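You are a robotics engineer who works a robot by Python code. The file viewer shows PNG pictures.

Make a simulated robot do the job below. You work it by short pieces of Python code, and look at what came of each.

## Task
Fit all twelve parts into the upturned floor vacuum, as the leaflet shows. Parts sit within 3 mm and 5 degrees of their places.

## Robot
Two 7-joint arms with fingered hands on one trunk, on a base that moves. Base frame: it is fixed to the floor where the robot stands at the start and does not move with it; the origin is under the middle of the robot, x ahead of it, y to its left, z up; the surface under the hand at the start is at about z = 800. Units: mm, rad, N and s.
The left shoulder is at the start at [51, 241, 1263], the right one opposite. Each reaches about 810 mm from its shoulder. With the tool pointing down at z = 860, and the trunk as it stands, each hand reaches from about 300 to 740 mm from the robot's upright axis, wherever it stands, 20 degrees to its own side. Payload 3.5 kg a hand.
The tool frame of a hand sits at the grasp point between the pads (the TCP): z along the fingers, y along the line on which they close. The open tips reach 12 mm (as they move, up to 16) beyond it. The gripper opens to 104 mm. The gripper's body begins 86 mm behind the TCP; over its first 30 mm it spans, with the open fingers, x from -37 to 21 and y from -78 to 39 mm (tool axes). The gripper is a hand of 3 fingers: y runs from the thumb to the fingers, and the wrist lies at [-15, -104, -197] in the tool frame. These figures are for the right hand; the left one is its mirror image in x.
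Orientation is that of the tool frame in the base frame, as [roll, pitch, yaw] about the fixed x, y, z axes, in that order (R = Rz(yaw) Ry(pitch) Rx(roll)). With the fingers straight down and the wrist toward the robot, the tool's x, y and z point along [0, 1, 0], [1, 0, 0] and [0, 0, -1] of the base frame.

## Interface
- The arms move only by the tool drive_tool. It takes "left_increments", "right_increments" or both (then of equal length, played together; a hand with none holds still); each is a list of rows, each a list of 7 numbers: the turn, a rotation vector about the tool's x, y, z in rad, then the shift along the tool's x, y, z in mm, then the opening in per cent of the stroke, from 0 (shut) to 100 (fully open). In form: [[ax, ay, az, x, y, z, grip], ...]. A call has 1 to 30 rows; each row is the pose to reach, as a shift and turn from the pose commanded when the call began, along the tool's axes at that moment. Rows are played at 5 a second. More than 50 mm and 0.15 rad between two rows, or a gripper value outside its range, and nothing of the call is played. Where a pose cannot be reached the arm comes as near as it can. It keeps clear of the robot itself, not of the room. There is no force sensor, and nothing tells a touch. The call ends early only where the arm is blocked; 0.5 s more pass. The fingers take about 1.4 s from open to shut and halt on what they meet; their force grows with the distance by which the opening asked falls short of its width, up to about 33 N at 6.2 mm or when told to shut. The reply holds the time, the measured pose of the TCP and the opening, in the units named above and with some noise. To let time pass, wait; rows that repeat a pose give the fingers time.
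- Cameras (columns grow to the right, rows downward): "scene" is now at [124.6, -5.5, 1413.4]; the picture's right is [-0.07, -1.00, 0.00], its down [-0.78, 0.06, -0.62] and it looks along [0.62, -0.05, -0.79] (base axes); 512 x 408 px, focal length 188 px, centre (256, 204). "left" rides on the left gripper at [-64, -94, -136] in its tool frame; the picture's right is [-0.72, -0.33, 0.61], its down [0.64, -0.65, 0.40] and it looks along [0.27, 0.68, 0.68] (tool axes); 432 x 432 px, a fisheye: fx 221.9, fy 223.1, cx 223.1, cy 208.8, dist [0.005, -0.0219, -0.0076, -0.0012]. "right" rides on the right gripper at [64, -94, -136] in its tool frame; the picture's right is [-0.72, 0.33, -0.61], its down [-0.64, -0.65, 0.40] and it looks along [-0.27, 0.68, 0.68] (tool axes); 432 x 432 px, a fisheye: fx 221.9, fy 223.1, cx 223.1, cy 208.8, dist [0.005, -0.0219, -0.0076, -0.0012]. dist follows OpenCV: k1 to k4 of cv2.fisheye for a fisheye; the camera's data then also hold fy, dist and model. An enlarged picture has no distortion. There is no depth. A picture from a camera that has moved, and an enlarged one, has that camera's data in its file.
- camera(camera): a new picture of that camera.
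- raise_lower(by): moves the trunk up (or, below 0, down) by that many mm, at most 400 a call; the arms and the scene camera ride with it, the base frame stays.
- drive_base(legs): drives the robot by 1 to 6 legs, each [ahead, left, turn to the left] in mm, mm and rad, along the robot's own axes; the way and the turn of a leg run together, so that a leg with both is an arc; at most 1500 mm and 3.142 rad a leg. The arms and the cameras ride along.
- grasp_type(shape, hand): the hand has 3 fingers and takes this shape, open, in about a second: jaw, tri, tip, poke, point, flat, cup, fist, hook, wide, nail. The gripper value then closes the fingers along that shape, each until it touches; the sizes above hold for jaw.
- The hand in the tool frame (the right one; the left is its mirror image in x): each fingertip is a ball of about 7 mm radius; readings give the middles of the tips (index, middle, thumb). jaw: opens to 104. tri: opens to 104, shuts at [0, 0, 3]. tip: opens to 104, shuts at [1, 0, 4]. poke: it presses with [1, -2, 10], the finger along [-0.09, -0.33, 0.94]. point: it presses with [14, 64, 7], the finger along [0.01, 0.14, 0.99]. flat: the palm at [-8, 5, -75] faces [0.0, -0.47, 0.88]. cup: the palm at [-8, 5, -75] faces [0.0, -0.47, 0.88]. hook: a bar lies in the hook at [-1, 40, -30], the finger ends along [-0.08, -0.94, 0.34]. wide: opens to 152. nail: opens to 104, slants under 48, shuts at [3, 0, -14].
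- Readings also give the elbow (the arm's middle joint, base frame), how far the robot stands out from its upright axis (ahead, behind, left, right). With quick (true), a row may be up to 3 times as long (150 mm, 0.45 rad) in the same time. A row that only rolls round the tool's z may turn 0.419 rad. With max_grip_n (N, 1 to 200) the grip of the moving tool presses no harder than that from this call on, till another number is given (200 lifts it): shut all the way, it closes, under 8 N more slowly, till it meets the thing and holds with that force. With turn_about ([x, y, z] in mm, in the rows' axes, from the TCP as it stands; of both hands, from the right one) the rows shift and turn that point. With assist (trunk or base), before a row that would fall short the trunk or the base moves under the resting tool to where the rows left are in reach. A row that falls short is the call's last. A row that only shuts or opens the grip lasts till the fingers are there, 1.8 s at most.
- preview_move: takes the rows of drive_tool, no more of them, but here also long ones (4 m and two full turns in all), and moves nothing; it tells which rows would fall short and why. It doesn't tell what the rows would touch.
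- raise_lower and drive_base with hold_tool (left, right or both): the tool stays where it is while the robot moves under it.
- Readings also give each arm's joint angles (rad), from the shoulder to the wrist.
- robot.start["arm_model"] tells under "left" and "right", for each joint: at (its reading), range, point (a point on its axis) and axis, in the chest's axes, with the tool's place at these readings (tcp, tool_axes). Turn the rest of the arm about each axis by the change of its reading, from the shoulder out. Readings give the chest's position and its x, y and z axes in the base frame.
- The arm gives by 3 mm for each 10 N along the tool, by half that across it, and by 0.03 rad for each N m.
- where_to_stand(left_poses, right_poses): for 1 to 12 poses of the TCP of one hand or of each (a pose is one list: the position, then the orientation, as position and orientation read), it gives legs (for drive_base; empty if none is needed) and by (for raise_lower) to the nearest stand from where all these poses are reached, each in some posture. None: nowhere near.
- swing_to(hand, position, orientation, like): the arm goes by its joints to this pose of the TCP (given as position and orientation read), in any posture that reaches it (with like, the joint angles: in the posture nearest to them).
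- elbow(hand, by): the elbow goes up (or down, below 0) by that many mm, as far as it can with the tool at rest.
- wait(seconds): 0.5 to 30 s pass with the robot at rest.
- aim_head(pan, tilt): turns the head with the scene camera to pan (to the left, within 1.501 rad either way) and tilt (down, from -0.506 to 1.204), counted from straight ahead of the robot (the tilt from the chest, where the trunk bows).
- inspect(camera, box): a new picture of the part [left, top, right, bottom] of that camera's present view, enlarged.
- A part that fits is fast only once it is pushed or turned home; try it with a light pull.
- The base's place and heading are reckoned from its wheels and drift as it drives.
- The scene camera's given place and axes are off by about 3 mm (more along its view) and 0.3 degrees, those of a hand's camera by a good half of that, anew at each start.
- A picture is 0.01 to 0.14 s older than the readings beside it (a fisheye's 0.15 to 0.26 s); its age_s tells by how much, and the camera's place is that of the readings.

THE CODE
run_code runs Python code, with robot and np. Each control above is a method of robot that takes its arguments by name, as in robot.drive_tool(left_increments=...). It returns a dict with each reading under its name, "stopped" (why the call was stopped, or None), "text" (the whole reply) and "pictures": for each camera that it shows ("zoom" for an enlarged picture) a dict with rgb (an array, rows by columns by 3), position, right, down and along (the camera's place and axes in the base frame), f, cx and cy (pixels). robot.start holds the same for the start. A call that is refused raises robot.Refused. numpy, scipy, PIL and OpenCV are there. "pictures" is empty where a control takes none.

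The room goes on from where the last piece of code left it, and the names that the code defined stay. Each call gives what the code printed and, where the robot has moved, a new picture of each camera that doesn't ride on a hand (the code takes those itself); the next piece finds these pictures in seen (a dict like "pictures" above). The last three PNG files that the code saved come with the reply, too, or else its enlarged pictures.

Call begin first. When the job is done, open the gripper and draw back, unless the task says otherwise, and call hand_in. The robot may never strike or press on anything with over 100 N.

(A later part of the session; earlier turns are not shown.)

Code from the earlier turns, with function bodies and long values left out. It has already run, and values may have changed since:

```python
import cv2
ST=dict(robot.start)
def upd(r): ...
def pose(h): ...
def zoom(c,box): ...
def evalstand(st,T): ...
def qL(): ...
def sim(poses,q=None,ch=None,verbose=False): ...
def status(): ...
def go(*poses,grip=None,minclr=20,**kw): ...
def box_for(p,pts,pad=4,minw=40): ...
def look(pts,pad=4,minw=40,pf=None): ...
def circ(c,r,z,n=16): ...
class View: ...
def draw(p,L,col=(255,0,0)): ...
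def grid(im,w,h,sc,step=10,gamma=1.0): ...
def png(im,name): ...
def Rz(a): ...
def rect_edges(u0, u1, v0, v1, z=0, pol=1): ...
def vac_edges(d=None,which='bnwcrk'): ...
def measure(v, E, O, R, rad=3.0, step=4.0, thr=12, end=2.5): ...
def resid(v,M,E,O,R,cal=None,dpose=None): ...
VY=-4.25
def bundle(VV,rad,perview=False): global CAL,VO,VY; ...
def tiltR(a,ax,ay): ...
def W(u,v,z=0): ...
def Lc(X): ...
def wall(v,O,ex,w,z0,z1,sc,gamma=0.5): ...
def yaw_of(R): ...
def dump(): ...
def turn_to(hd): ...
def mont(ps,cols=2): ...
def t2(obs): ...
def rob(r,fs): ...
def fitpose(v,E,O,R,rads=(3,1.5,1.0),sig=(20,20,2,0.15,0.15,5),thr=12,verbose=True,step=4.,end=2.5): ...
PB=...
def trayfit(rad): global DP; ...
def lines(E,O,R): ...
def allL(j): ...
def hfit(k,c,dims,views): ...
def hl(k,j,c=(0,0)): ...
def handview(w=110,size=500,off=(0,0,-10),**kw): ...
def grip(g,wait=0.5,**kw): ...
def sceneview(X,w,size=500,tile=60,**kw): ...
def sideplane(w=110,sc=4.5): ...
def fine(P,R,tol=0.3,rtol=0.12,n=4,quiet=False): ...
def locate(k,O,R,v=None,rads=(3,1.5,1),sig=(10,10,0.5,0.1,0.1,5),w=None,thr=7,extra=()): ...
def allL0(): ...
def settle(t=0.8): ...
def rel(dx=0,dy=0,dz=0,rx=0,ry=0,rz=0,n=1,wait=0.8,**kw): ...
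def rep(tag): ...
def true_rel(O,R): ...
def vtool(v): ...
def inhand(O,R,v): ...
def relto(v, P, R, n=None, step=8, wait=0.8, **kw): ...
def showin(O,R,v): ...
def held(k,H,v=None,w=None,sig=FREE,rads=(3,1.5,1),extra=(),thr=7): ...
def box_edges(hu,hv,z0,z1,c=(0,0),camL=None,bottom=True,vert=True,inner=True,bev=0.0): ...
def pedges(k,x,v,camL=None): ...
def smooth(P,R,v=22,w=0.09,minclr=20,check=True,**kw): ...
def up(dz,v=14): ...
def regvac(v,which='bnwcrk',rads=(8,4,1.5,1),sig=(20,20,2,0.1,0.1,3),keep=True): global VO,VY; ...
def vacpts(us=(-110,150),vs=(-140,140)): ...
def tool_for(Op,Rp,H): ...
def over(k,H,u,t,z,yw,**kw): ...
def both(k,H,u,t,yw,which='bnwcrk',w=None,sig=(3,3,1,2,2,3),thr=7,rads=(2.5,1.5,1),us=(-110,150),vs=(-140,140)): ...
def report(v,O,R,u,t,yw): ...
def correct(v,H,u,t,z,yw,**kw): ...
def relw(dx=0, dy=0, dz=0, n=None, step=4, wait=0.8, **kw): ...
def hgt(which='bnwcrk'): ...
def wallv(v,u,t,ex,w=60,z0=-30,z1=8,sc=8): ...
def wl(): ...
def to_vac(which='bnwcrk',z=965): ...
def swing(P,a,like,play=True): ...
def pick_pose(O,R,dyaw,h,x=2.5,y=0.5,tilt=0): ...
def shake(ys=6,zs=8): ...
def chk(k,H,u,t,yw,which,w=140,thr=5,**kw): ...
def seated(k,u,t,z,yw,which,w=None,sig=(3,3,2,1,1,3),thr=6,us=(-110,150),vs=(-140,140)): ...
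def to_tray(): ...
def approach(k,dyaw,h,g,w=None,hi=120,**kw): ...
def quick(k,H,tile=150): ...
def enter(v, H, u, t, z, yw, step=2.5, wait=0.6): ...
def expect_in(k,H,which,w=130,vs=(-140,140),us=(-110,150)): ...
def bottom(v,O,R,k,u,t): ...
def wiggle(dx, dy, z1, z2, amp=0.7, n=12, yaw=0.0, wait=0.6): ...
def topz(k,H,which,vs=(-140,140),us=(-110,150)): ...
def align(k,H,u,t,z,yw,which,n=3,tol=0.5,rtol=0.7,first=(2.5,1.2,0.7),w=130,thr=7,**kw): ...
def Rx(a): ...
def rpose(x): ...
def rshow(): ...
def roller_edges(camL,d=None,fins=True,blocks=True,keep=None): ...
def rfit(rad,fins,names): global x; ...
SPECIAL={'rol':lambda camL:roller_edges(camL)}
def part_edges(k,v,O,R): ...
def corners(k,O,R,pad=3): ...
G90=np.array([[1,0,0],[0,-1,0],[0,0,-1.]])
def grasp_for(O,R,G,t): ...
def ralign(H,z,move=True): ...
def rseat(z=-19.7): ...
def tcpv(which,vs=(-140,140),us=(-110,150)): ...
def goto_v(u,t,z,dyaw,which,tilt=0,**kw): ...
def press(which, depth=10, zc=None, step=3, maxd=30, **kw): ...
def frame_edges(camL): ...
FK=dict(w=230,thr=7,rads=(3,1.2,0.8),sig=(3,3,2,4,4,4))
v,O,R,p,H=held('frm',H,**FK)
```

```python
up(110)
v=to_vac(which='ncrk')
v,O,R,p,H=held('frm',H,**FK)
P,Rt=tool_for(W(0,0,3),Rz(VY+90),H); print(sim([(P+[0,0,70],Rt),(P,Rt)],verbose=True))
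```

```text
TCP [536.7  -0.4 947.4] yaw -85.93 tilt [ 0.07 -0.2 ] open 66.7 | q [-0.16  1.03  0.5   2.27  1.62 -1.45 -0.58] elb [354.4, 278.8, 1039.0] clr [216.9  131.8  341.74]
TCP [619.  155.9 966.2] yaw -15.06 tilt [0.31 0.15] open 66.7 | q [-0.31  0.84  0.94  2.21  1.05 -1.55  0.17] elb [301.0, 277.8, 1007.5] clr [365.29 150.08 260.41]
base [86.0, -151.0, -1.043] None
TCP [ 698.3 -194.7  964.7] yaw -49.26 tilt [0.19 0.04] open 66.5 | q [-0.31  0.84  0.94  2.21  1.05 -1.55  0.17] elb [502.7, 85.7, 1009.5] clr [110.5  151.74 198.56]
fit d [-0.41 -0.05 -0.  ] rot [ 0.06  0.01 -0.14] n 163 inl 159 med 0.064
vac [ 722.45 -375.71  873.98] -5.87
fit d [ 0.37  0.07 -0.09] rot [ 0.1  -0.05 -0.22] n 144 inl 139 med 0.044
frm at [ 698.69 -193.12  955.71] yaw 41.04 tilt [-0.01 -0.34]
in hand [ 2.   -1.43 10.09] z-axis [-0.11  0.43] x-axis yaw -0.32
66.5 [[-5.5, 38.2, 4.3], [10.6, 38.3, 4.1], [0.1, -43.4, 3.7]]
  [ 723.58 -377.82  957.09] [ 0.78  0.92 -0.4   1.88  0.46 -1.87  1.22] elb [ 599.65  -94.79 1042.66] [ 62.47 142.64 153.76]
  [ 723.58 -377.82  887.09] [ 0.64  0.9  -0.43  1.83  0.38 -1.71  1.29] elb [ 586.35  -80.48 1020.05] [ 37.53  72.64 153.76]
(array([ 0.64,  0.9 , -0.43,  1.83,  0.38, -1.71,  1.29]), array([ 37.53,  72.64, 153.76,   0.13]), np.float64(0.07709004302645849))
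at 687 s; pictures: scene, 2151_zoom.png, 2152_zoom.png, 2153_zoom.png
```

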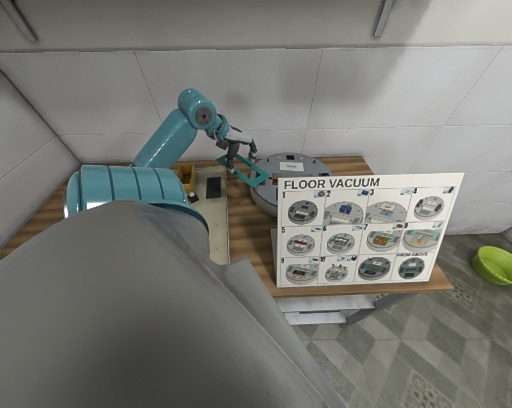

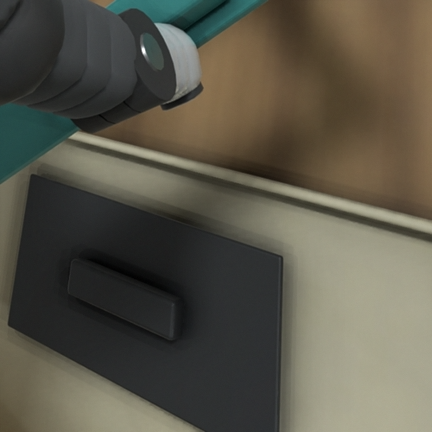

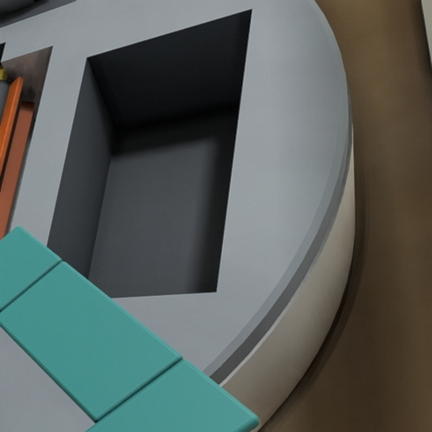

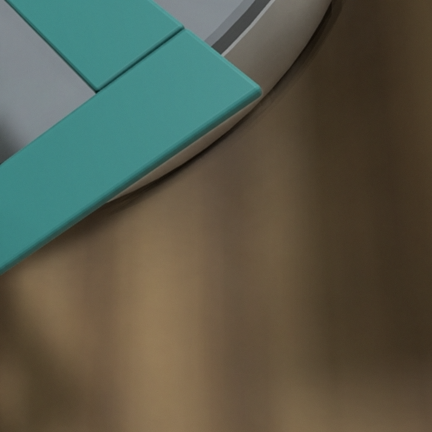

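```python
over('frm',H,0,0,70,90,w=0.07)
if ST['left_elbow'][2]<1080: r=upd(robot.elbow(hand='left',by=60)); status()
over('frm',H,0,0,35,90,v=10); settle()
def falign(k,H,u,yw,which,KK,half,z=None):
    v=View(); p_,Rt=vtool(v); v.add(corners(k,p_+Rt@H[0],Rt@H[1]),90); v.add(vacpts(),150); regvac(v,which,rads=(4,1.5,1))
    v,O,R,p,H=held(k,H,v=v,extra=[(lines(vac_edges(),*v.vac),(0,255,0))],**KK); e,er=report(v,O,R,u,0,yw)
    if z is not None: correct(v,H,u,0,z,yw,wait=0.6)
    return v,p,H,e,er
v,p,H,e,er=falign('frm',H,0,90,'nwc',FK,75,z=12)
v,p,H,e,er=falign('frm',H,0,90,'nwc',FK,75); png(p,'a.png'); status()
```

```text
TCP [ 722.8 -379.5  954.3] yaw -6.58 tilt [ 0.65 -0.13] open 66.5 | q [ 0.76  0.87 -0.35  1.88  0.41 -1.89  1.18] elb [595.4, -101.7, 1033.0] clr [ 56.68 140.44 154.13]
TCP [ 722.7 -379.3  953.9] yaw -6.58 tilt [ 0.77 -0.15] open 66.9 | q [ 0.98  1.08 -0.73  1.88  0.64 -1.75  1.41] elb [616.8, -78.4, 1092.5] clr [ 66.34 140.8  153.25]
TCP [ 724.3 -377.5  920.8] yaw -6.06 tilt [ 0.08 -0.07] open 66.9 | q [ 0.94  1.09 -0.79  1.86  0.62 -1.67  1.46] elb [614.9, -75.4, 1083.6] clr [ 49.25 107.   152.91]
fit d [ 0.37 -2.16 -0.5 ] rot [-0.03  0.03 -0.12] n 190 inl 186 med 0.044
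vac [ 722.82 -377.87  873.48] -5.99
fit d [-0.09 -0.32  0.15] rot [0.07 0.12 0.3 ] n 155 inl 144 med 0.043
frm at [ 722.74 -376.45  910.23] yaw 84.54 tilt [ 0.42 -0.  ]
in hand [ 1.66 -1.49  9.94] z-axis [-0.16  0.56] x-axis yaw -0.63
66.9 [[-5.5, 38.2, 4.3], [10.6, 38.3, 4.1], [0.1, -43.4, 3.7]]
>>> part offset (u,v) and top height [-0.24  1.39 36.75] rot [-0.01  0.39  0.53]
rel [-1.32  0.09 24.75] [-0.38  0.01  0.53]
fit d [ 1.38  0.3  -0.01] rot [0.   0.01 0.1 ] n 197 inl 186 med 0.05
vac [ 724.2  -377.57  873.97] -5.89
fit d [-0.52 -0.54  2.53] rot [0.19 0.24 0.78] n 135 inl 70 med 0.264
frm at [ 723.64 -378.02  888.71] yaw 84.91 tilt [ 0.13 -0.22]
in hand [ 1.06 -1.92  7.41] z-axis [-0.32  0.82] x-axis yaw -1.41
65.4 [[-6.8, 37.9, 4.1], [10.6, 38.3, 4.1], [0.1, -43.4, 3.7]]
>>> part offset (u,v) and top height [-0.51 -0.51 14.73] rot [0.21 0.14 0.8 ]
TCP [ 724.4 -379.2  895.7] yaw -6.58 tilt [ 0.6  -0.07] open 65.4 | q [ 0.89  1.08 -0.81  1.84  0.57 -1.62  1.49] elb [612.4, -72.2, 1076.7] clr [ 39.    81.49 153.12]
at 696 s; pictures: scene, a.png
```

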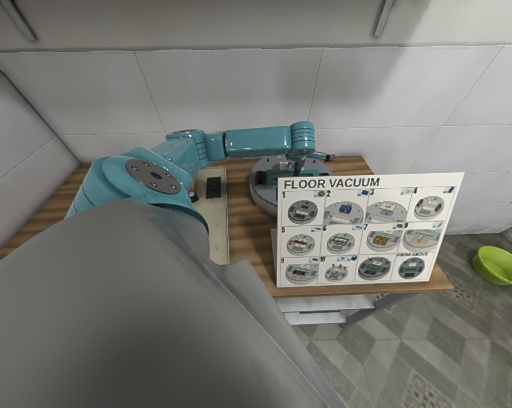

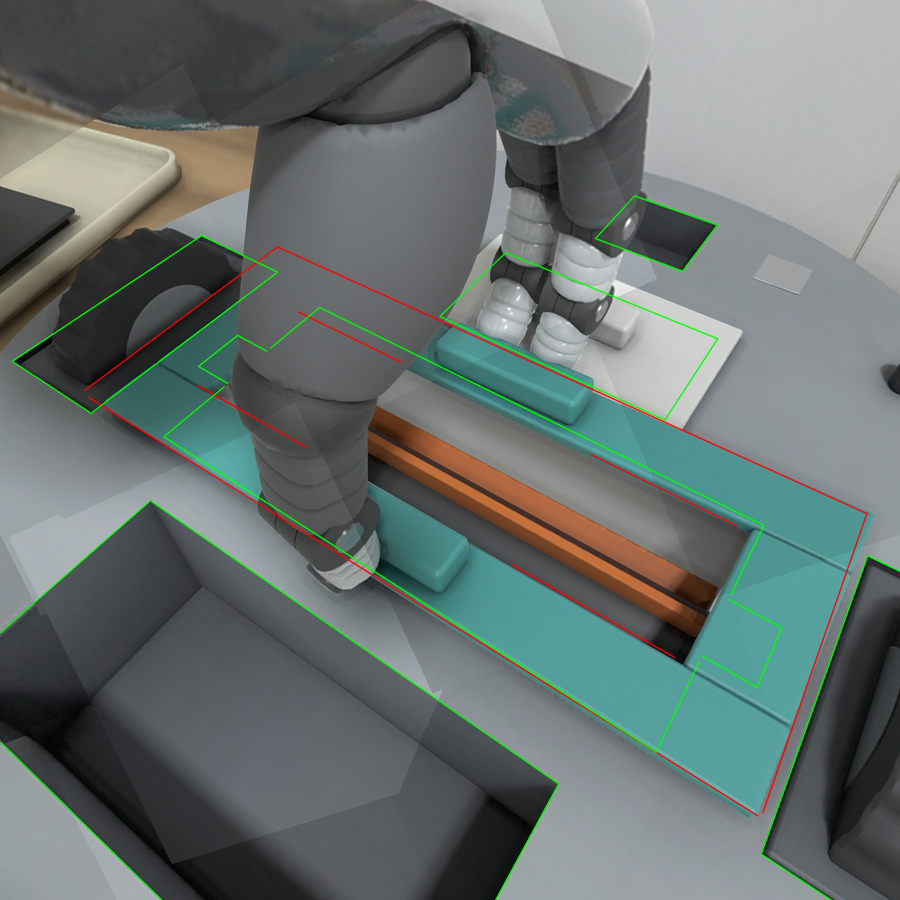

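```python
H=(np.array([1.5,-1.5,10.0]),H[1]); FK['sig']=(3,3,0.5,1,1,4)
settle(0.5); v,p,H,e,er=falign('frm',H,0,90,'nwc',FK,75); png(p,'a.png')
```

```text
fit d [ 0.05  0.02 -0.1 ] rot [-0. -0.  0.] n 198 inl 193 med 0.046
vac [ 724.25 -377.55  873.89] -5.89
fit d [ 0.45 -3.08  0.74] rot [ 1.9  -1.82  2.1 ] n 127 inl 84 med 0.228
frm at [ 724.57 -380.72  886.85] yaw 87.04 tilt [-1.64 -2.15]
in hand [-1.51 -0.7   9.28] z-axis [-2.44 -0.73] x-axis yaw -3.52
65.3 [[-5.9, 37.5, 4.0], [10.6, 38.3, 4.1], [-1.2, -42.5, 3.2]]
>>> part offset (u,v) and top height [ 0.65 -3.12 12.96] rot [ 2.28 -1.46  2.9 ]
at 696 s; pictures: scene, a.png
```

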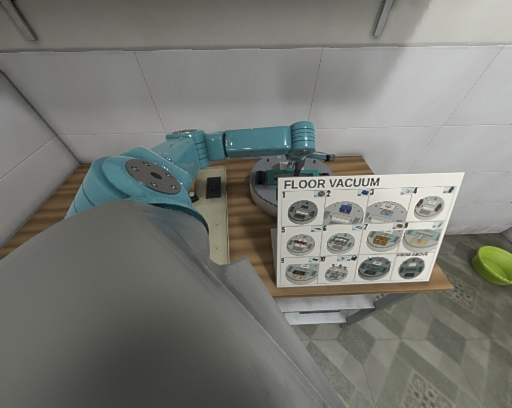

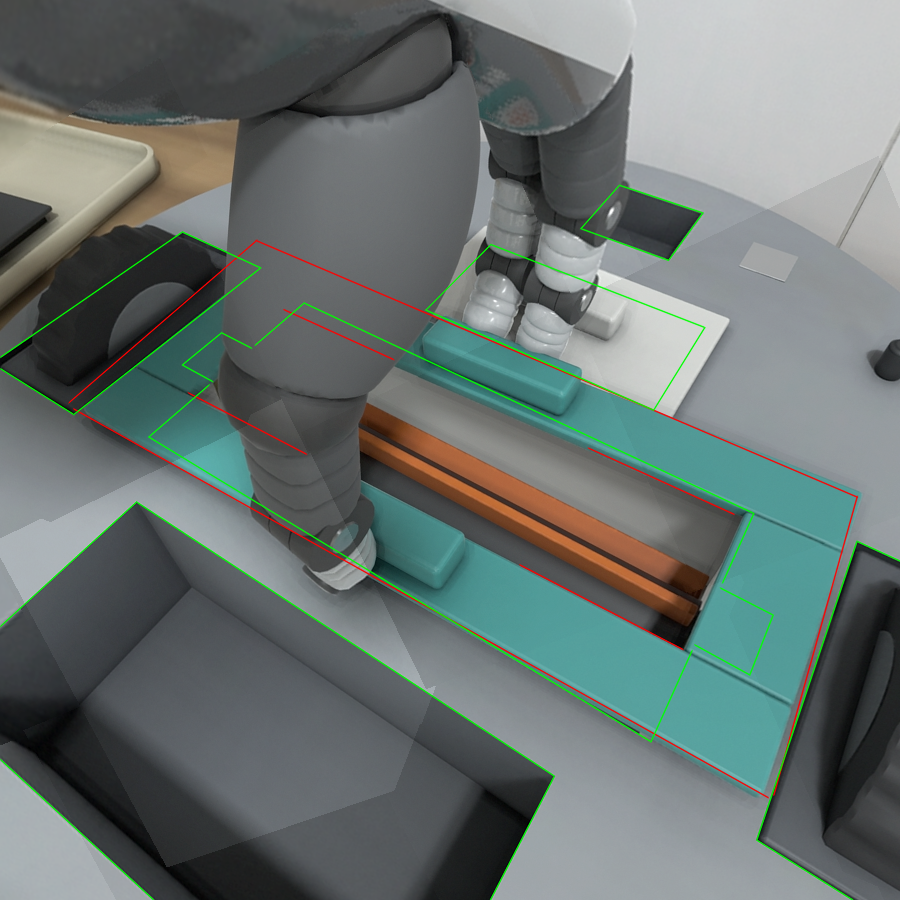

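```python
import inspect as _insp
print(FK); print(H)
print(status())
```

```text
{'w': 230, 'thr': 7, 'rads': (3, 1.2, 0.8), 'sig': (3, 3, 0.5, 1, 1, 4)}
(array([-1.51, -0.7 ,  9.28]), array([[ 1.  , -0.06, -0.04],
       [-0.06, -1.  , -0.01],
       [-0.04,  0.02, -1.  ]]))
TCP [ 724.4 -379.2  895.7] yaw -6.58 tilt [ 0.6  -0.07] open 65.3 | q [ 0.89  1.08 -0.81  1.84  0.57 -1.62  1.49] elb [612.4, -72.2, 1076.7] clr [ 39.    81.49 153.12]
None
at 696 s; pictures: none, as the robot has not moved
```

```python
H=(np.array([1.5,-1.5,10.]), Rz(-1.5)@G90 if False else None)
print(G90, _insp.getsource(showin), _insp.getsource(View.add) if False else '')
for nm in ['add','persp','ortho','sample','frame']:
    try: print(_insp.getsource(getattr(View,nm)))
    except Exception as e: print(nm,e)
v=View(); v.add(vacpts(),110)
regvac(v,'nwc',rads=(4,1.5,1))
png('a.png',v.persp(W(0,0,0),260,1000,gamma=0.8)) if False else None
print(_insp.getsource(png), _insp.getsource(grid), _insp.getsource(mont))
```

```text
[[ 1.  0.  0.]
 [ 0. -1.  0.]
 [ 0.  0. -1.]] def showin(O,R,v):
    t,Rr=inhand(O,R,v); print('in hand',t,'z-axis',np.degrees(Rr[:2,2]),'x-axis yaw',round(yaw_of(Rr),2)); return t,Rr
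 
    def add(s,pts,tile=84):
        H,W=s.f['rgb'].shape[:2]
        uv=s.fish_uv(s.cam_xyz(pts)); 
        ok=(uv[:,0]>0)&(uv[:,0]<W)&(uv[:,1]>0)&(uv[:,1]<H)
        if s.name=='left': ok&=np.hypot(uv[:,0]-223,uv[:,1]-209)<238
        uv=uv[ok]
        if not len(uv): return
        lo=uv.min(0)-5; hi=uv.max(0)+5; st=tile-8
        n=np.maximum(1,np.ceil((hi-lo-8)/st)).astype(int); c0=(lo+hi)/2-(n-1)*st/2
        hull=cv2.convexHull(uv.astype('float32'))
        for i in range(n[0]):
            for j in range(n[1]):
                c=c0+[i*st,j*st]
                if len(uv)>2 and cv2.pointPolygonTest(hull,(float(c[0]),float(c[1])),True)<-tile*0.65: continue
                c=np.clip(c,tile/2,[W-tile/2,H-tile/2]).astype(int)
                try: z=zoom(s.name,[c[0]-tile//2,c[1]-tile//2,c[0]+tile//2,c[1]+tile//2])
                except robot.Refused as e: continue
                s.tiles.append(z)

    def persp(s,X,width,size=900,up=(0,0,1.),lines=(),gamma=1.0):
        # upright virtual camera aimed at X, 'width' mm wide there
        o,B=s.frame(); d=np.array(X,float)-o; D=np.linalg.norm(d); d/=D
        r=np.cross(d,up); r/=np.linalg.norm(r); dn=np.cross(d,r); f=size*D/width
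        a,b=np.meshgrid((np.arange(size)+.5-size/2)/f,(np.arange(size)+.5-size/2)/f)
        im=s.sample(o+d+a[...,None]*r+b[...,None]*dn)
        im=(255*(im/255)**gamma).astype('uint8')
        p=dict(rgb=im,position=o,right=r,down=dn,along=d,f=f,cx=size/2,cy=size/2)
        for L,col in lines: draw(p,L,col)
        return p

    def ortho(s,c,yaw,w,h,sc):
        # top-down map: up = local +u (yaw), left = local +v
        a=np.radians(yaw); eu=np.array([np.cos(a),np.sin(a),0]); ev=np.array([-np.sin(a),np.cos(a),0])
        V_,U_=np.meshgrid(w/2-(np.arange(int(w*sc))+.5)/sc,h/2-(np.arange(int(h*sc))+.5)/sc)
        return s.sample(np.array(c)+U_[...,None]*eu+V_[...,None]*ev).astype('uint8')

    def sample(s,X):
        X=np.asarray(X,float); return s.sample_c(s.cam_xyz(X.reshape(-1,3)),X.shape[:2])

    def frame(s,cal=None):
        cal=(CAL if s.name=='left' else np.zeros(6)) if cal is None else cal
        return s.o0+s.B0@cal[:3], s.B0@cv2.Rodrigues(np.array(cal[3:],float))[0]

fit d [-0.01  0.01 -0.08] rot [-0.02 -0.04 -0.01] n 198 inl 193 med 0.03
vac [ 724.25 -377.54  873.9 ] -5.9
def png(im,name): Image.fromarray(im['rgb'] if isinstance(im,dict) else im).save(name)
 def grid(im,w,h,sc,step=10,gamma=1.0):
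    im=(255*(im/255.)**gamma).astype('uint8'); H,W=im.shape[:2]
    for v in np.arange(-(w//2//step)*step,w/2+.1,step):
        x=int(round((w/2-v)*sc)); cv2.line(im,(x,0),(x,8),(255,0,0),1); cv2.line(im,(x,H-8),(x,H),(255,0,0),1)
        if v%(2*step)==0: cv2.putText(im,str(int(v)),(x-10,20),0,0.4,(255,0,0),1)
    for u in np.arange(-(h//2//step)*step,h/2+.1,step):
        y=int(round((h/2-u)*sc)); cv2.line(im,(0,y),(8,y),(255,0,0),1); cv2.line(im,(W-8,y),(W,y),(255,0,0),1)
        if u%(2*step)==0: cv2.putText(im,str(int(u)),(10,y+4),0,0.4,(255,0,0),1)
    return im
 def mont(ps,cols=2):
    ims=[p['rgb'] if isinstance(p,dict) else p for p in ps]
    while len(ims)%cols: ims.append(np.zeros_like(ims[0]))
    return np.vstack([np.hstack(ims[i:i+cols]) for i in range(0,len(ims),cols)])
at 696 s; pictures: 2216_zoom.png, 2217_zoom.png, 2218_zoom.png
```

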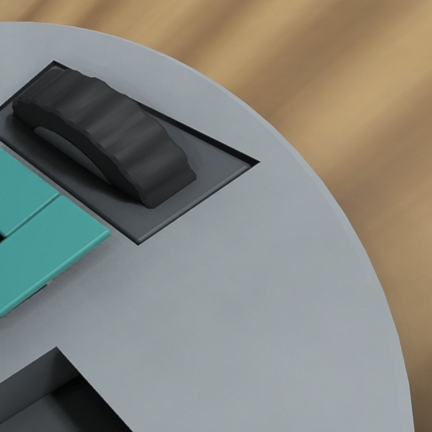

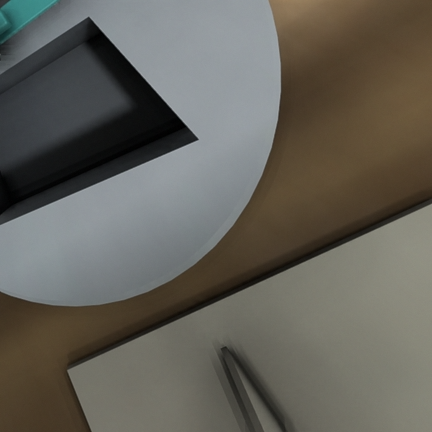

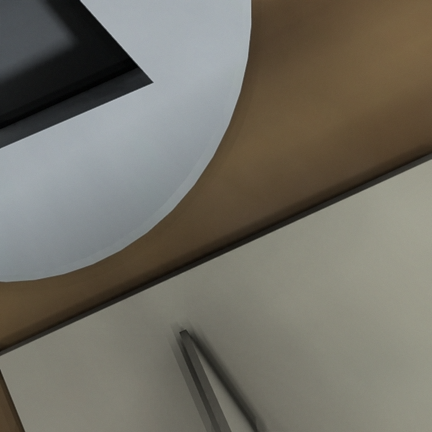

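```python
Ov,Rv=v.vac
p_,Rt=vtool(v); print(Rv.T@(p_-Ov), yaw_of(Rv), Rt)
zt=(Rv.T@(p_-Ov))[2]-9.94; print(zt)
im=v.ortho(Ov+[0,0,zt],yaw_of(Rv),230,120,5); im=grid(im,230,120,5,gamma=0.8)
# expected outline
def rectpx(im,hu,hv,w,h,sc,col=(255,0,0)):
    x0=int(round((w/2-hv)*sc));x1=int(round((w/2+hv)*sc));y0=int(round((h/2-hu)*sc));y1=int(round((h/2+hu)*sc)); cv2.rectangle(im,(x0,y0),(x1,y1),col,1)
rectpx(im,38.67,93.55,230,120,5)
png(im,'a.png')
png(v.persp(Ov+[0,0,zt],240,1100,gamma=0.8),'b.png')
```

```text
[ 1.28 -1.61 22.23] -5.901170622745177 [[ 0.11  0.99  0.01]
 [ 0.99 -0.11 -0.  ]
 [-0.    0.01 -1.  ]]
12.288262031294108
at 696 s; pictures: a.png, b.png
```

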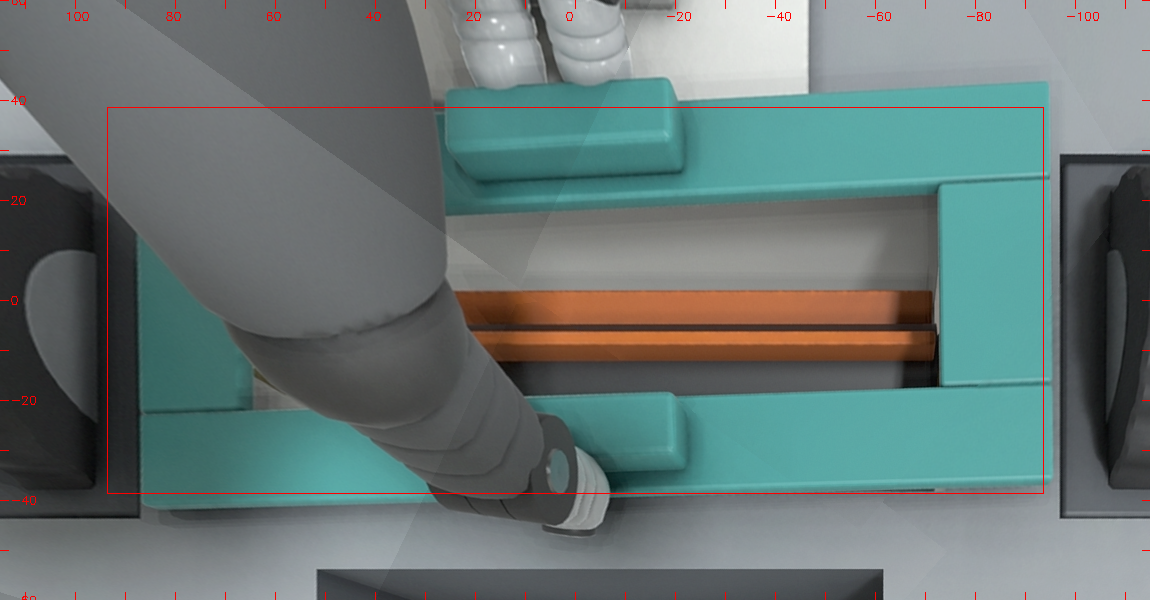

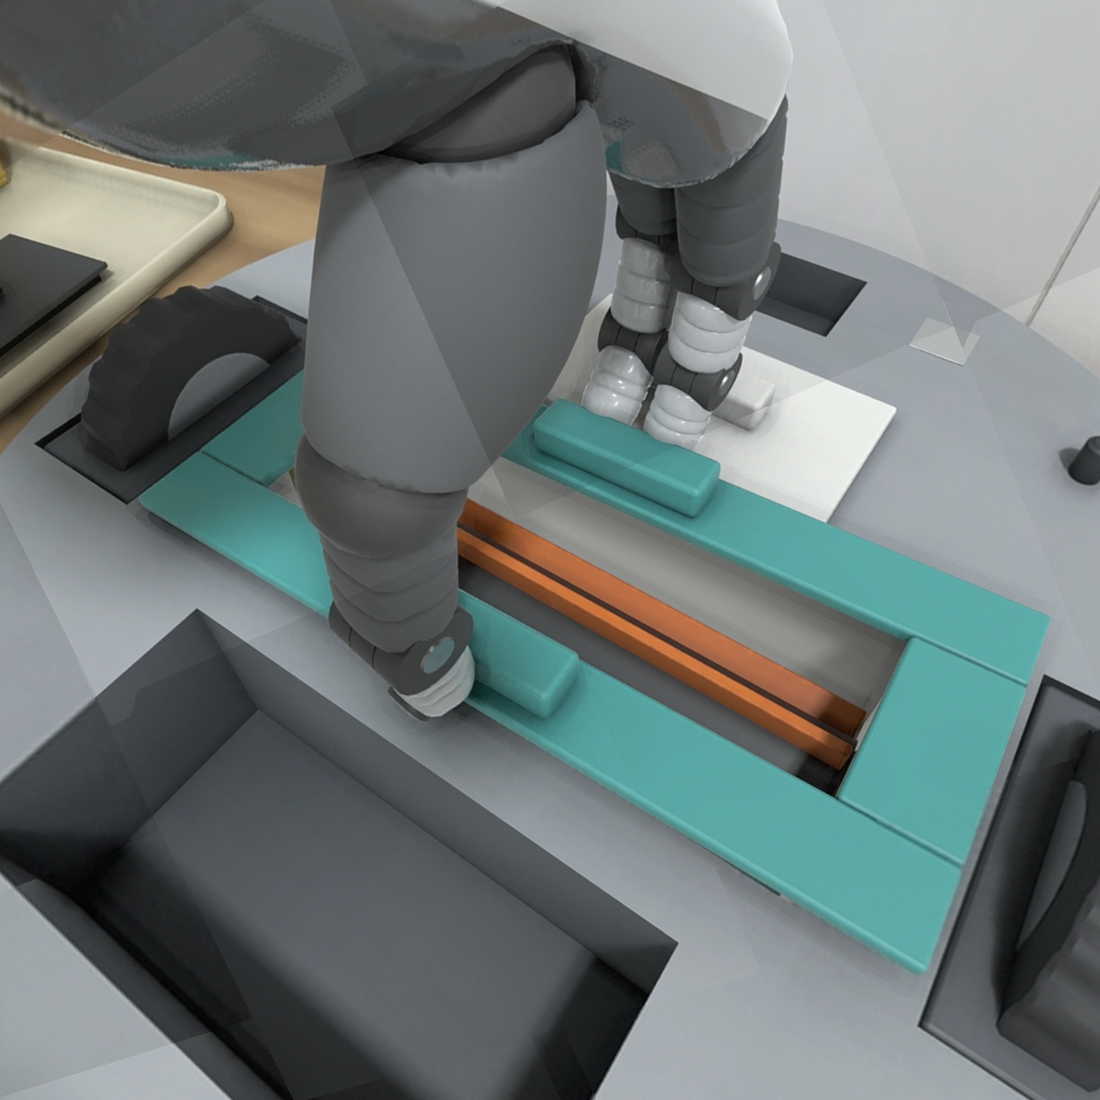

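```python
class ColV:
    def __init__(s,v,wts,off=120): s.v=v; s.w=np.array(wts,float); s.off=off
    def __getattr__(s,n): return getattr(s.v,n)
    def sample(s,X):
        a=s.v.sample(X); c=a@s.w+s.off; c=np.where(a.sum(-1)<1,0,c); return np.stack([c]*3,-1)
def colfit(k,v,O,R,wts,rads=(8,4,2,1),sig=(5,5,2,5,5,5),thr=15,w=230,extra=()):
    cv_=ColV(v,wts)
    for rd in rads:
        E=[(a,b,n,0) for a,b,n,p in part_edges(k,v,O,R)]
        O,R=fitpose(cv_,E,O,R,rads=(rd,),sig=sig,thr=thr,step=3)
    p=v.persp(O,w,1000,lines=[(lines(part_edges(k,v,O,R),O,R),(255,0,0))]+list(extra),gamma=0.8)
    return O,R,p
TEAL=(-1,0.6,0.4)
O,R,p=colfit('frm',v,Ov+Rv@[1.5,-1,12.3],Rv@Rx(-3)@Rz(91.5),TEAL,extra=[(lines(vac_edges(),Ov,Rv),(0,255,0))])
report(v,O,R,0,0,90); H=showin(O,R,v); png(p,'a.png')
```

```text
fit d [-0.6  -0.46 -1.08] rot [ 1.31 -2.31 -0.46] n 162 inl 114 med 0.087
fit d [-0.47  0.54  0.68] rot [-0.83  1.55 -0.38] n 166 inl 148 med 0.038
fit d [-0.15  0.16  0.2 ] rot [-0.23  0.41 -0.11] n 148 inl 147 med 0.03
fit d [-0.01  0.01  0.01] rot [-0.01  0.   -0.  ] n 148 inl 147 med 0.028
>>> part offset (u,v) and top height [ 0.25 -0.88 12.11] rot [-2.75 -0.27  0.54]
in hand [ 0.74 -1.15 10.1 ] z-axis [2.64 0.31] x-axis yaw -1.17
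at 696 s; pictures: a.png
```

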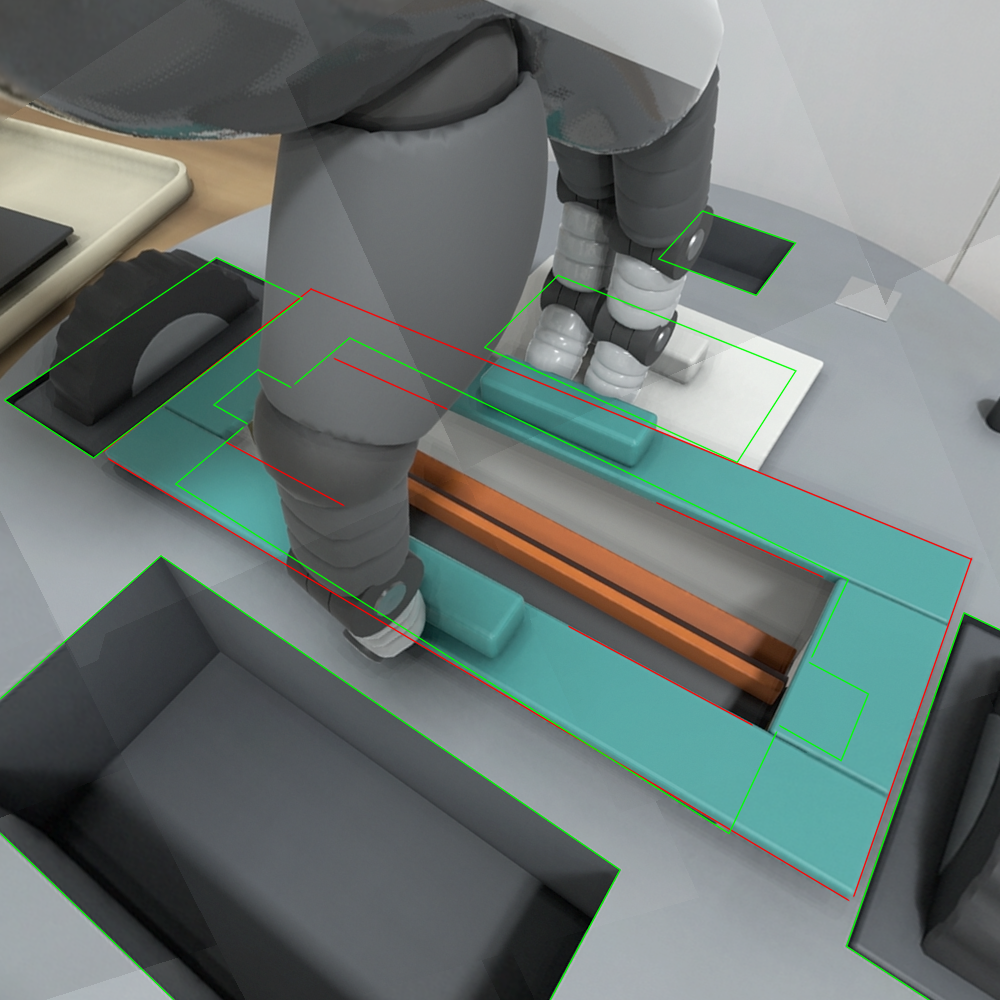

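```python
def cal_frm(H,z=None):
    v=View(); v.add(vacpts(),125); regvac(v,'nwc',rads=(4,1.5,1)); p_,Rt=vtool(v)
    O,R,p=colfit('frm',v,p_+Rt@H[0],Rt@H[1],TEAL,rads=(5,3,2,1,1),extra=[(lines(vac_edges(),*v.vac),(0,255,0))])
    e,er=report(v,O,R,0,0,90); H=showin(O,R,v); print(ST['left_opening'])
    if z is not None: correct(v,H,0,0,z,90,wait=0.6)
    return v,p,H,e,er
correct(v,H,0,0,12,90,wait=0.6,n=2)
v,p,H,e,er=cal_frm(H); png(p,'a.png')
```

```text
rel [ 0.39 -0.22  0.16] [0.3  2.74 0.57]
fit d [-1.04 -0.26 -0.67] rot [-0.05  0.02  0.01] n 184 inl 183 med 0.028
vac [ 723.21 -377.8   873.32] -5.89
fit d [ 0.55  0.01 -0.65] rot [ 0.59 -1.03 -0.43] n 144 inl 124 med 0.104
fit d [-0.43  0.35  0.67] rot [-0.51  1.08 -0.2 ] n 134 inl 124 med 0.05
fit d [-0.14  0.12  0.24] rot [-0.16  0.33 -0.08] n 125 inl 123 med 0.046
fit d [-0.01  0.01  0.01] rot [-0.01  0.02 -0.01] n 124 inl 123 med 0.038
fit d [0. 0. 0.] rot [-0.  0. -0.] n 124 inl 124 med 0.04
>>> part offset (u,v) and top height [-0.31  0.26 12.28] rot [-0.02  0.31 -0.66]
in hand [ 1.24 -1.23  9.86] z-axis [2.78 0.69] x-axis yaw -0.46
65.3
at 698 s; pictures: scene, a.png
```

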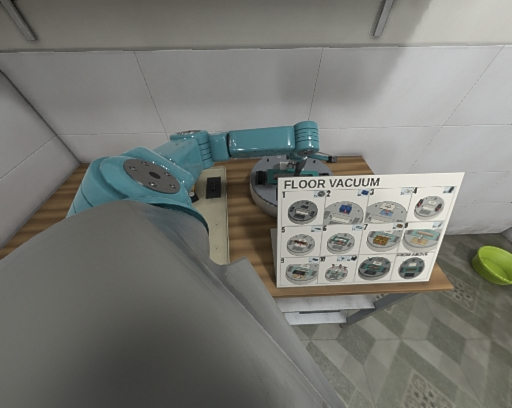

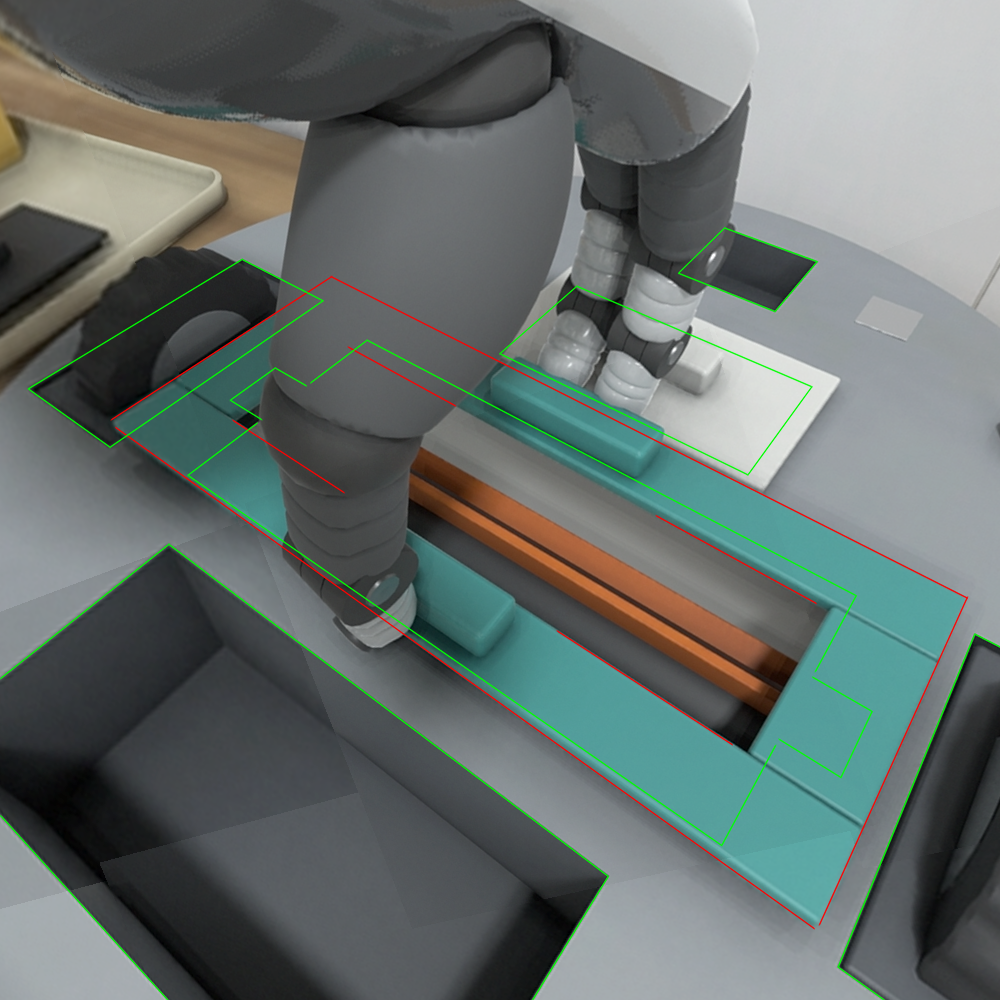

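```python
rel(rz=-0.5,wait=0.4)
wiggle(0.3,-0.2,2,7,amp=0.5,n=12,yaw=0.6)
v,p,H,e,er=cal_frm(H); png(p,'a.png'); print(ST['left_fingertips'])
```

```text
Traceback (most recent call last):
  File "code127", line 1, in <module>
    rel(rz=-0.5,wait=0.4)
    ~~~^^^^^^^^^^^^^^^^^^
  File "code45", line 4, in rel
    if wait: settle(wait)
             ~~~~~~^^^^^^
  File "code44", line 2, in settle
    def settle(t=0.8): upd(robot.wait(seconds=t))
                           ~~~~~~~~~~^^^^^^^^^^^
Refused: 0.4 is not a number from 0.5 to 30
at 698 s; pictures: scene
```

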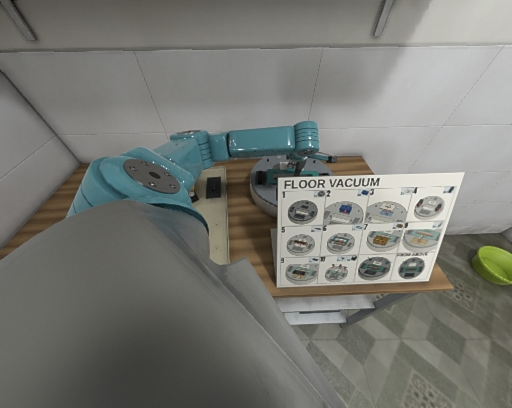

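```python
settle(0.5)
wiggle(0.3,-0.2,2,7,amp=0.5,n=12,yaw=0.6)
v,p,H,e,er=cal_frm(H); png(p,'a.png'); print(ST['left_fingertips'])
```

```text
fit d [ 0.54 -0.71 -0.51] rot [-0.06 -0.03 -0.01] n 195 inl 189 med 0.033
vac [ 723.75 -378.51  873.48] -5.91
fit d [ 0.82 -0.56 -1.35] rot [ 0.86 -1.76  0.43] n 142 inl 121 med 0.105
fit d [-0.46  0.38  0.72] rot [-0.56  1.17 -0.22] n 134 inl 121 med 0.038
fit d [-0.17  0.13  0.23] rot [-0.17  0.34 -0.05] n 125 inl 122 med 0.035
fit d [-0.01  0.01  0.02] rot [-0.01  0.02 -0.01] n 124 inl 122 med 0.033
fit d [ 0. -0. -0.] rot [ 0.   -0.01  0.  ] n 124 inl 122 med 0.033
>>> part offset (u,v) and top height [ 0.76 -0.09  4.8 ] rot [ 0.16  0.13 -0.17]
in hand [ 1.2  -1.05 10.24] z-axis [2.63 0.46] x-axis yaw -0.61
65.4
[[-5.9, 37.5, 4.0], [10.6, 38.3, 4.1], [0.2, -42.2, 2.8]]
at 702 s; pictures: scene, a.png
```

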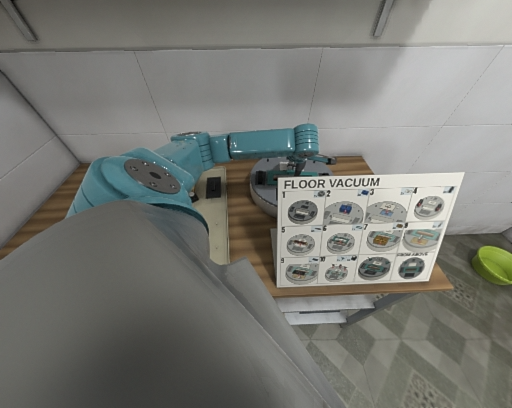

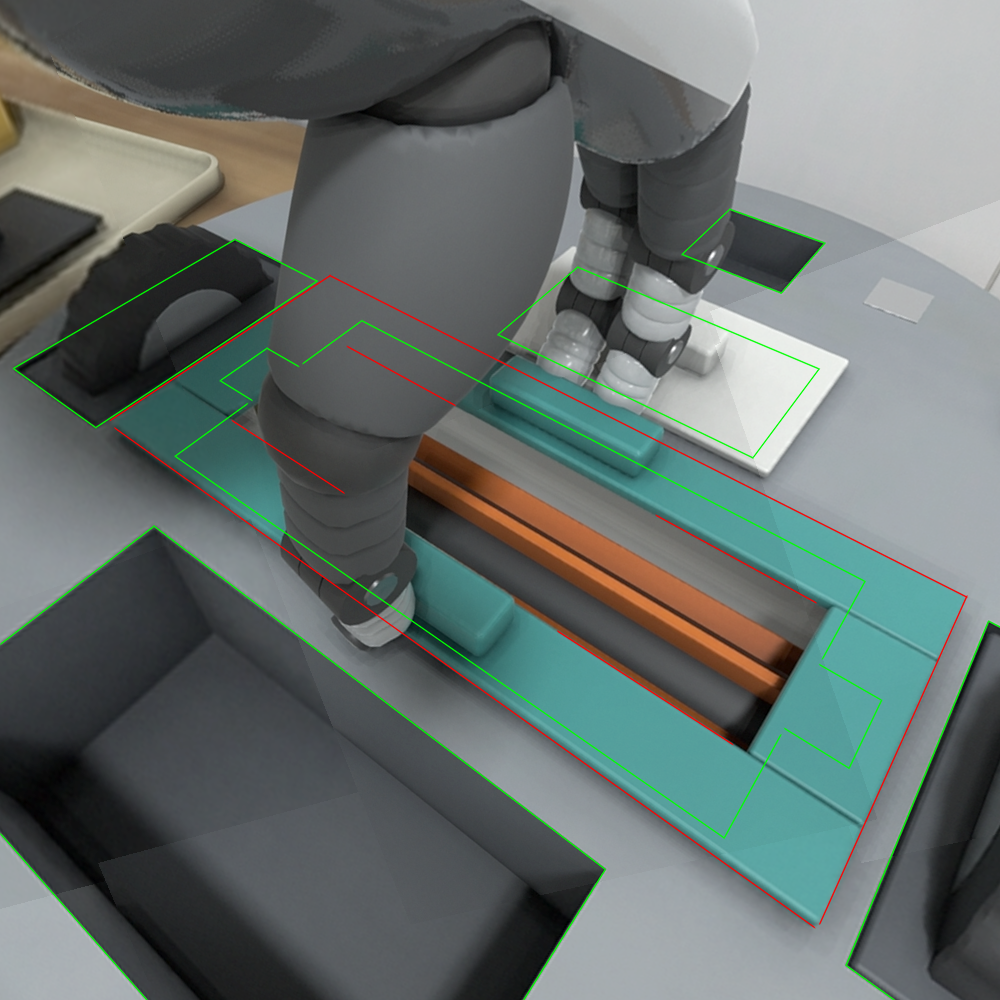

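```python
relw(dx=-0.4,dz=-5,step=1.5,wait=0.6)
v,p,H,e,er=cal_frm(H); png(p,'a.png'); print(ST['left_fingertips']); v,t=tcpv('nwc')
```

```text
fit d [-0.68  1.45 -0.52] rot [-0.1  -0.   -0.03] n 189 inl 187 med 0.027
vac [ 723.07 -377.06  873.46] -5.94
fit d [ 0.56 -0.46 -0.59] rot [ 0.72 -1.55  0.3 ] n 136 inl 112 med 0.12
fit d [-0.57  0.44  0.84] rot [-0.62  1.29 -0.23] n 128 inl 116 med 0.062
fit d [-0.15  0.13  0.22] rot [-0.18  0.33 -0.07] n 119 inl 115 med 0.044
fit d [-0.03  0.02  0.04] rot [-0.03  0.04 -0.01] n 117 inl 115 med 0.04
fit d [ 0.   -0.   -0.01] rot [ 0. -0.  0.] n 118 inl 116 med 0.038
>>> part offset (u,v) and top height [0.38 0.42 3.3 ] rot [-0.06 -0.   -0.15]
in hand [ 1.33 -1.24  9.72] z-axis [2.75 0.56] x-axis yaw -0.6
65.3
[[-5.9, 37.5, 4.0], [10.6, 38.3, 4.1], [0.2, -42.2, 2.8]]
TCP in vac [ 1.55 -1.39 13.1 ] vac [ 723.02 -377.04] -5.94 65.3 [[-5.9, 37.5, 4.0], [10.6, 38.3, 4.1], [0.2, -42.2, 2.8]]
at 704 s; pictures: scene, a.png
```

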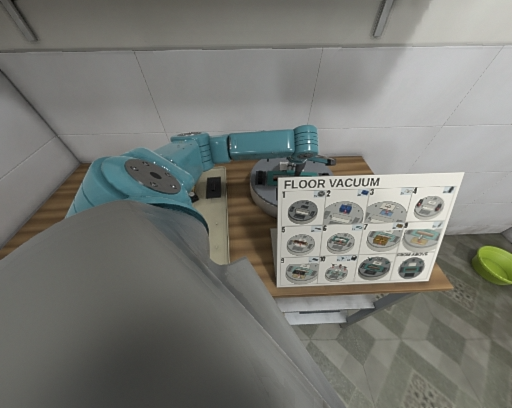

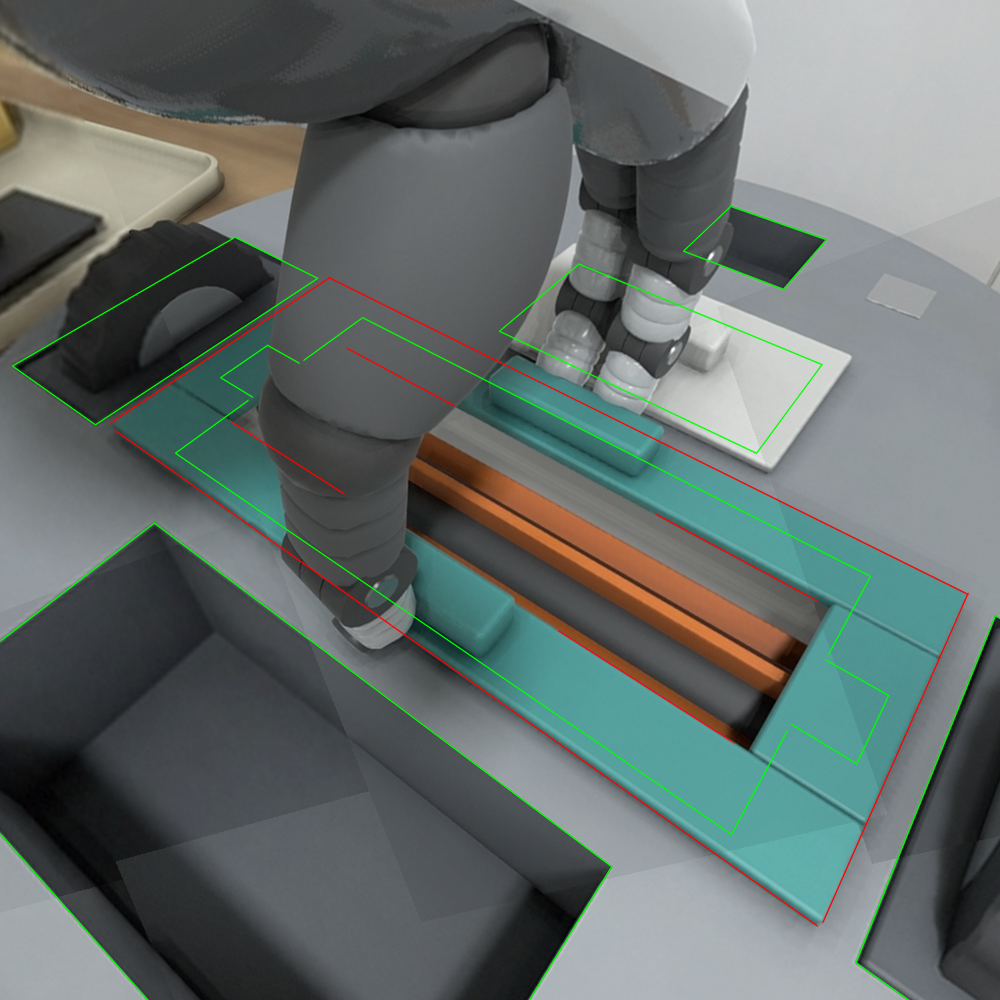

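```python
relw(dz=-5,step=1.5,wait=0.8); v,t=tcpv('nwc')
relw(dz=8.3,step=3,wait=0.6); v,t=tcpv('nwc')
relw(dz=2.0,step=1,wait=0.8); v,t=tcpv('nwc')
v,p,H2,e,er=cal_frm(H); png(p,'a.png')
```

```text
TCP in vac [ 2.   -1.65 12.53] vac [ 723.01 -377.09] -5.95 65.2 [[-5.3, 36.4, 4.5], [10.6, 38.3, 4.1], [-0.1, -44.2, 2.7]]
TCP in vac [ 1.52 -1.49 13.58] vac [ 723.36 -377.56] -5.88 65.5 [[-5.6, 38.1, 3.9], [10.6, 38.3, 4.1], [0.6, -43.2, 2.5]]
TCP in vac [ 1.68 -1.47 13.98] vac [ 723.35 -376.69] -5.88 65.6 [[-5.6, 38.1, 3.9], [10.6, 38.3, 4.1], [0.6, -43.2, 2.5]]
fit d [ 0.33  0.33 -0.05] rot [0.   0.06 0.07] n 191 inl 189 med 0.026
vac [ 723.4  -376.73  873.93] -5.86
fit d [ 0.66 -0.48 -1.85] rot [ 0.87 -1.99  0.22] n 141 inl 116 med 0.125
fit d [-0.46  0.35  0.67] rot [-0.53  1.1  -0.17] n 135 inl 118 med 0.061
fit d [-0.21  0.17  0.32] rot [-0.24  0.45 -0.09] n 124 inl 120 med 0.035
fit d [-0.01  0.01  0.02] rot [-0.02  0.01 -0.01] n 123 inl 120 med 0.03
fit d [-0.    0.    0.01] rot [-0.01  0.01 -0.01] n 123 inl 120 med 0.029
>>> part offset (u,v) and top height [0.4  0.41 3.3 ] rot [-0.02  0.02 -0.16]
in hand [ 1.35 -1.27 10.56] z-axis [2.62 0.16] x-axis yaw -0.55
65.6
at 709 s; pictures: scene, a.png
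```

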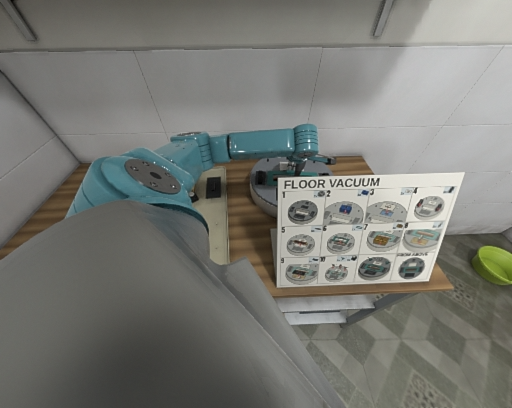

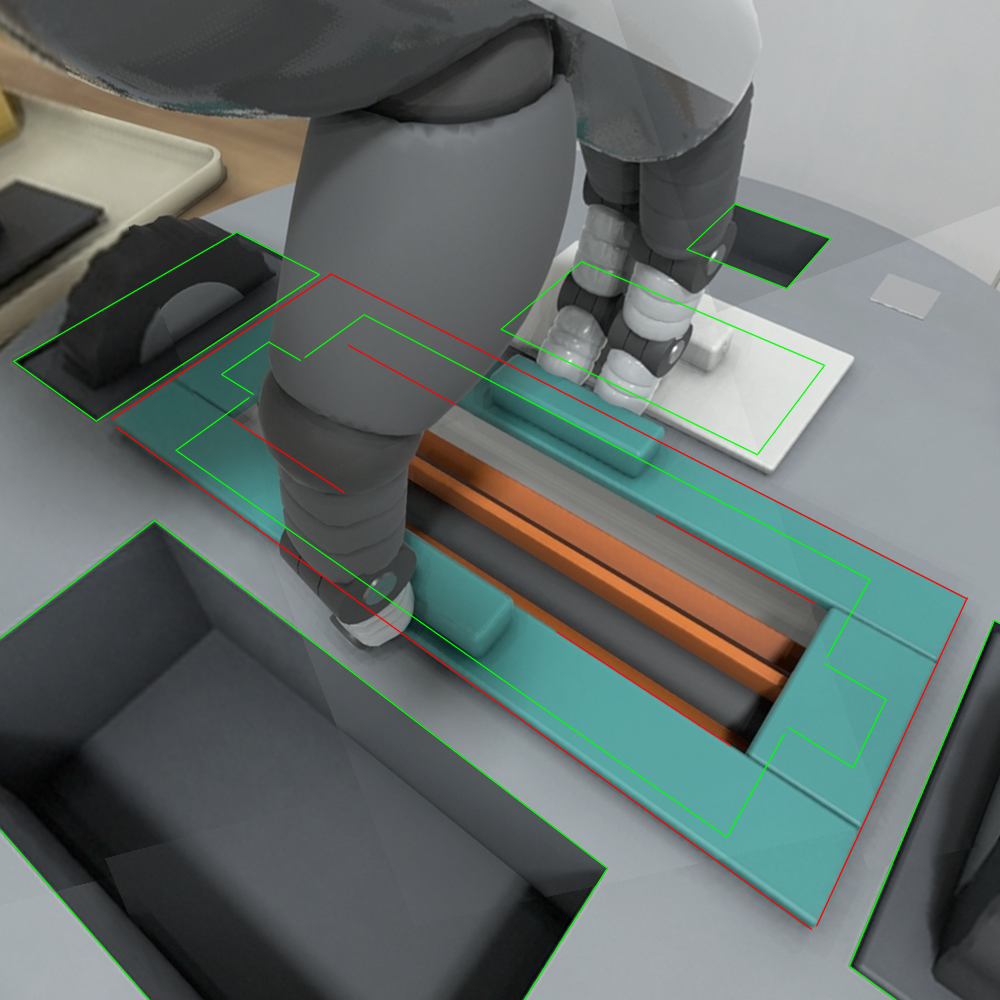

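```python
relw(dz=-1.5,step=1,wait=0.5); grip(72); relw(dz=25,step=5,wait=0.5); rel(ry=-2.7,wait=0); relw(dz=35,step=8,wait=0.8)
v=View(); v.add(vacpts(),125); Ov,Rv=regvac(v,'nwc',rads=(4,1.5,1))
O,R,p=colfit('frm',v,Ov+Rv@[0,0,3.2],Rv@Rz(90),TEAL,rads=(2,1,1),w=330,extra=[(lines(vac_edges(),*v.vac),(0,255,0))]); report(v,O,R,0,0,90); png(p,'a.png')
z=zoom('scene',[270,165,470,295]); png(z,'b.png'); status()
```

```text
grip 72 open 73.8 [[-6.2, 43.6, 3.8], [12.2, 44.3, 3.7], [0.3, -45.6, 3.1]]
fit d [-0.47 -0.73 -0.78] rot [ 0.02 -0.05 -0.05] n 196 inl 195 med 0.051
vac [ 722.93 -377.46  873.2 ] -5.91
fit d [ 0.64  0.25 -0.33] rot [ 0.02  0.14 -0.16] n 162 inl 160 med 0.021
fit d [ 0.01  0.   -0.02] rot [0.01 0.   0.01] n 160 inl 160 med 0.024
fit d [-0.    0.    0.01] rot [-0.01  0.   -0.  ] n 159 inl 159 med 0.024
>>> part offset (u,v) and top height [0.62 0.32 2.86] rot [ 0.    0.15 -0.16]
TCP [ 725.6 -378.1  947.2] yaw -6.69 tilt [0.45 0.06] open 73.8 | q [ 0.98  1.09 -0.76  1.87  0.64 -1.73  1.42] elb [618.4, -75.5, 1094.4] clr [ 62.03 132.29 153.35]
at 716 s; pictures: scene, a.png, b.png
```

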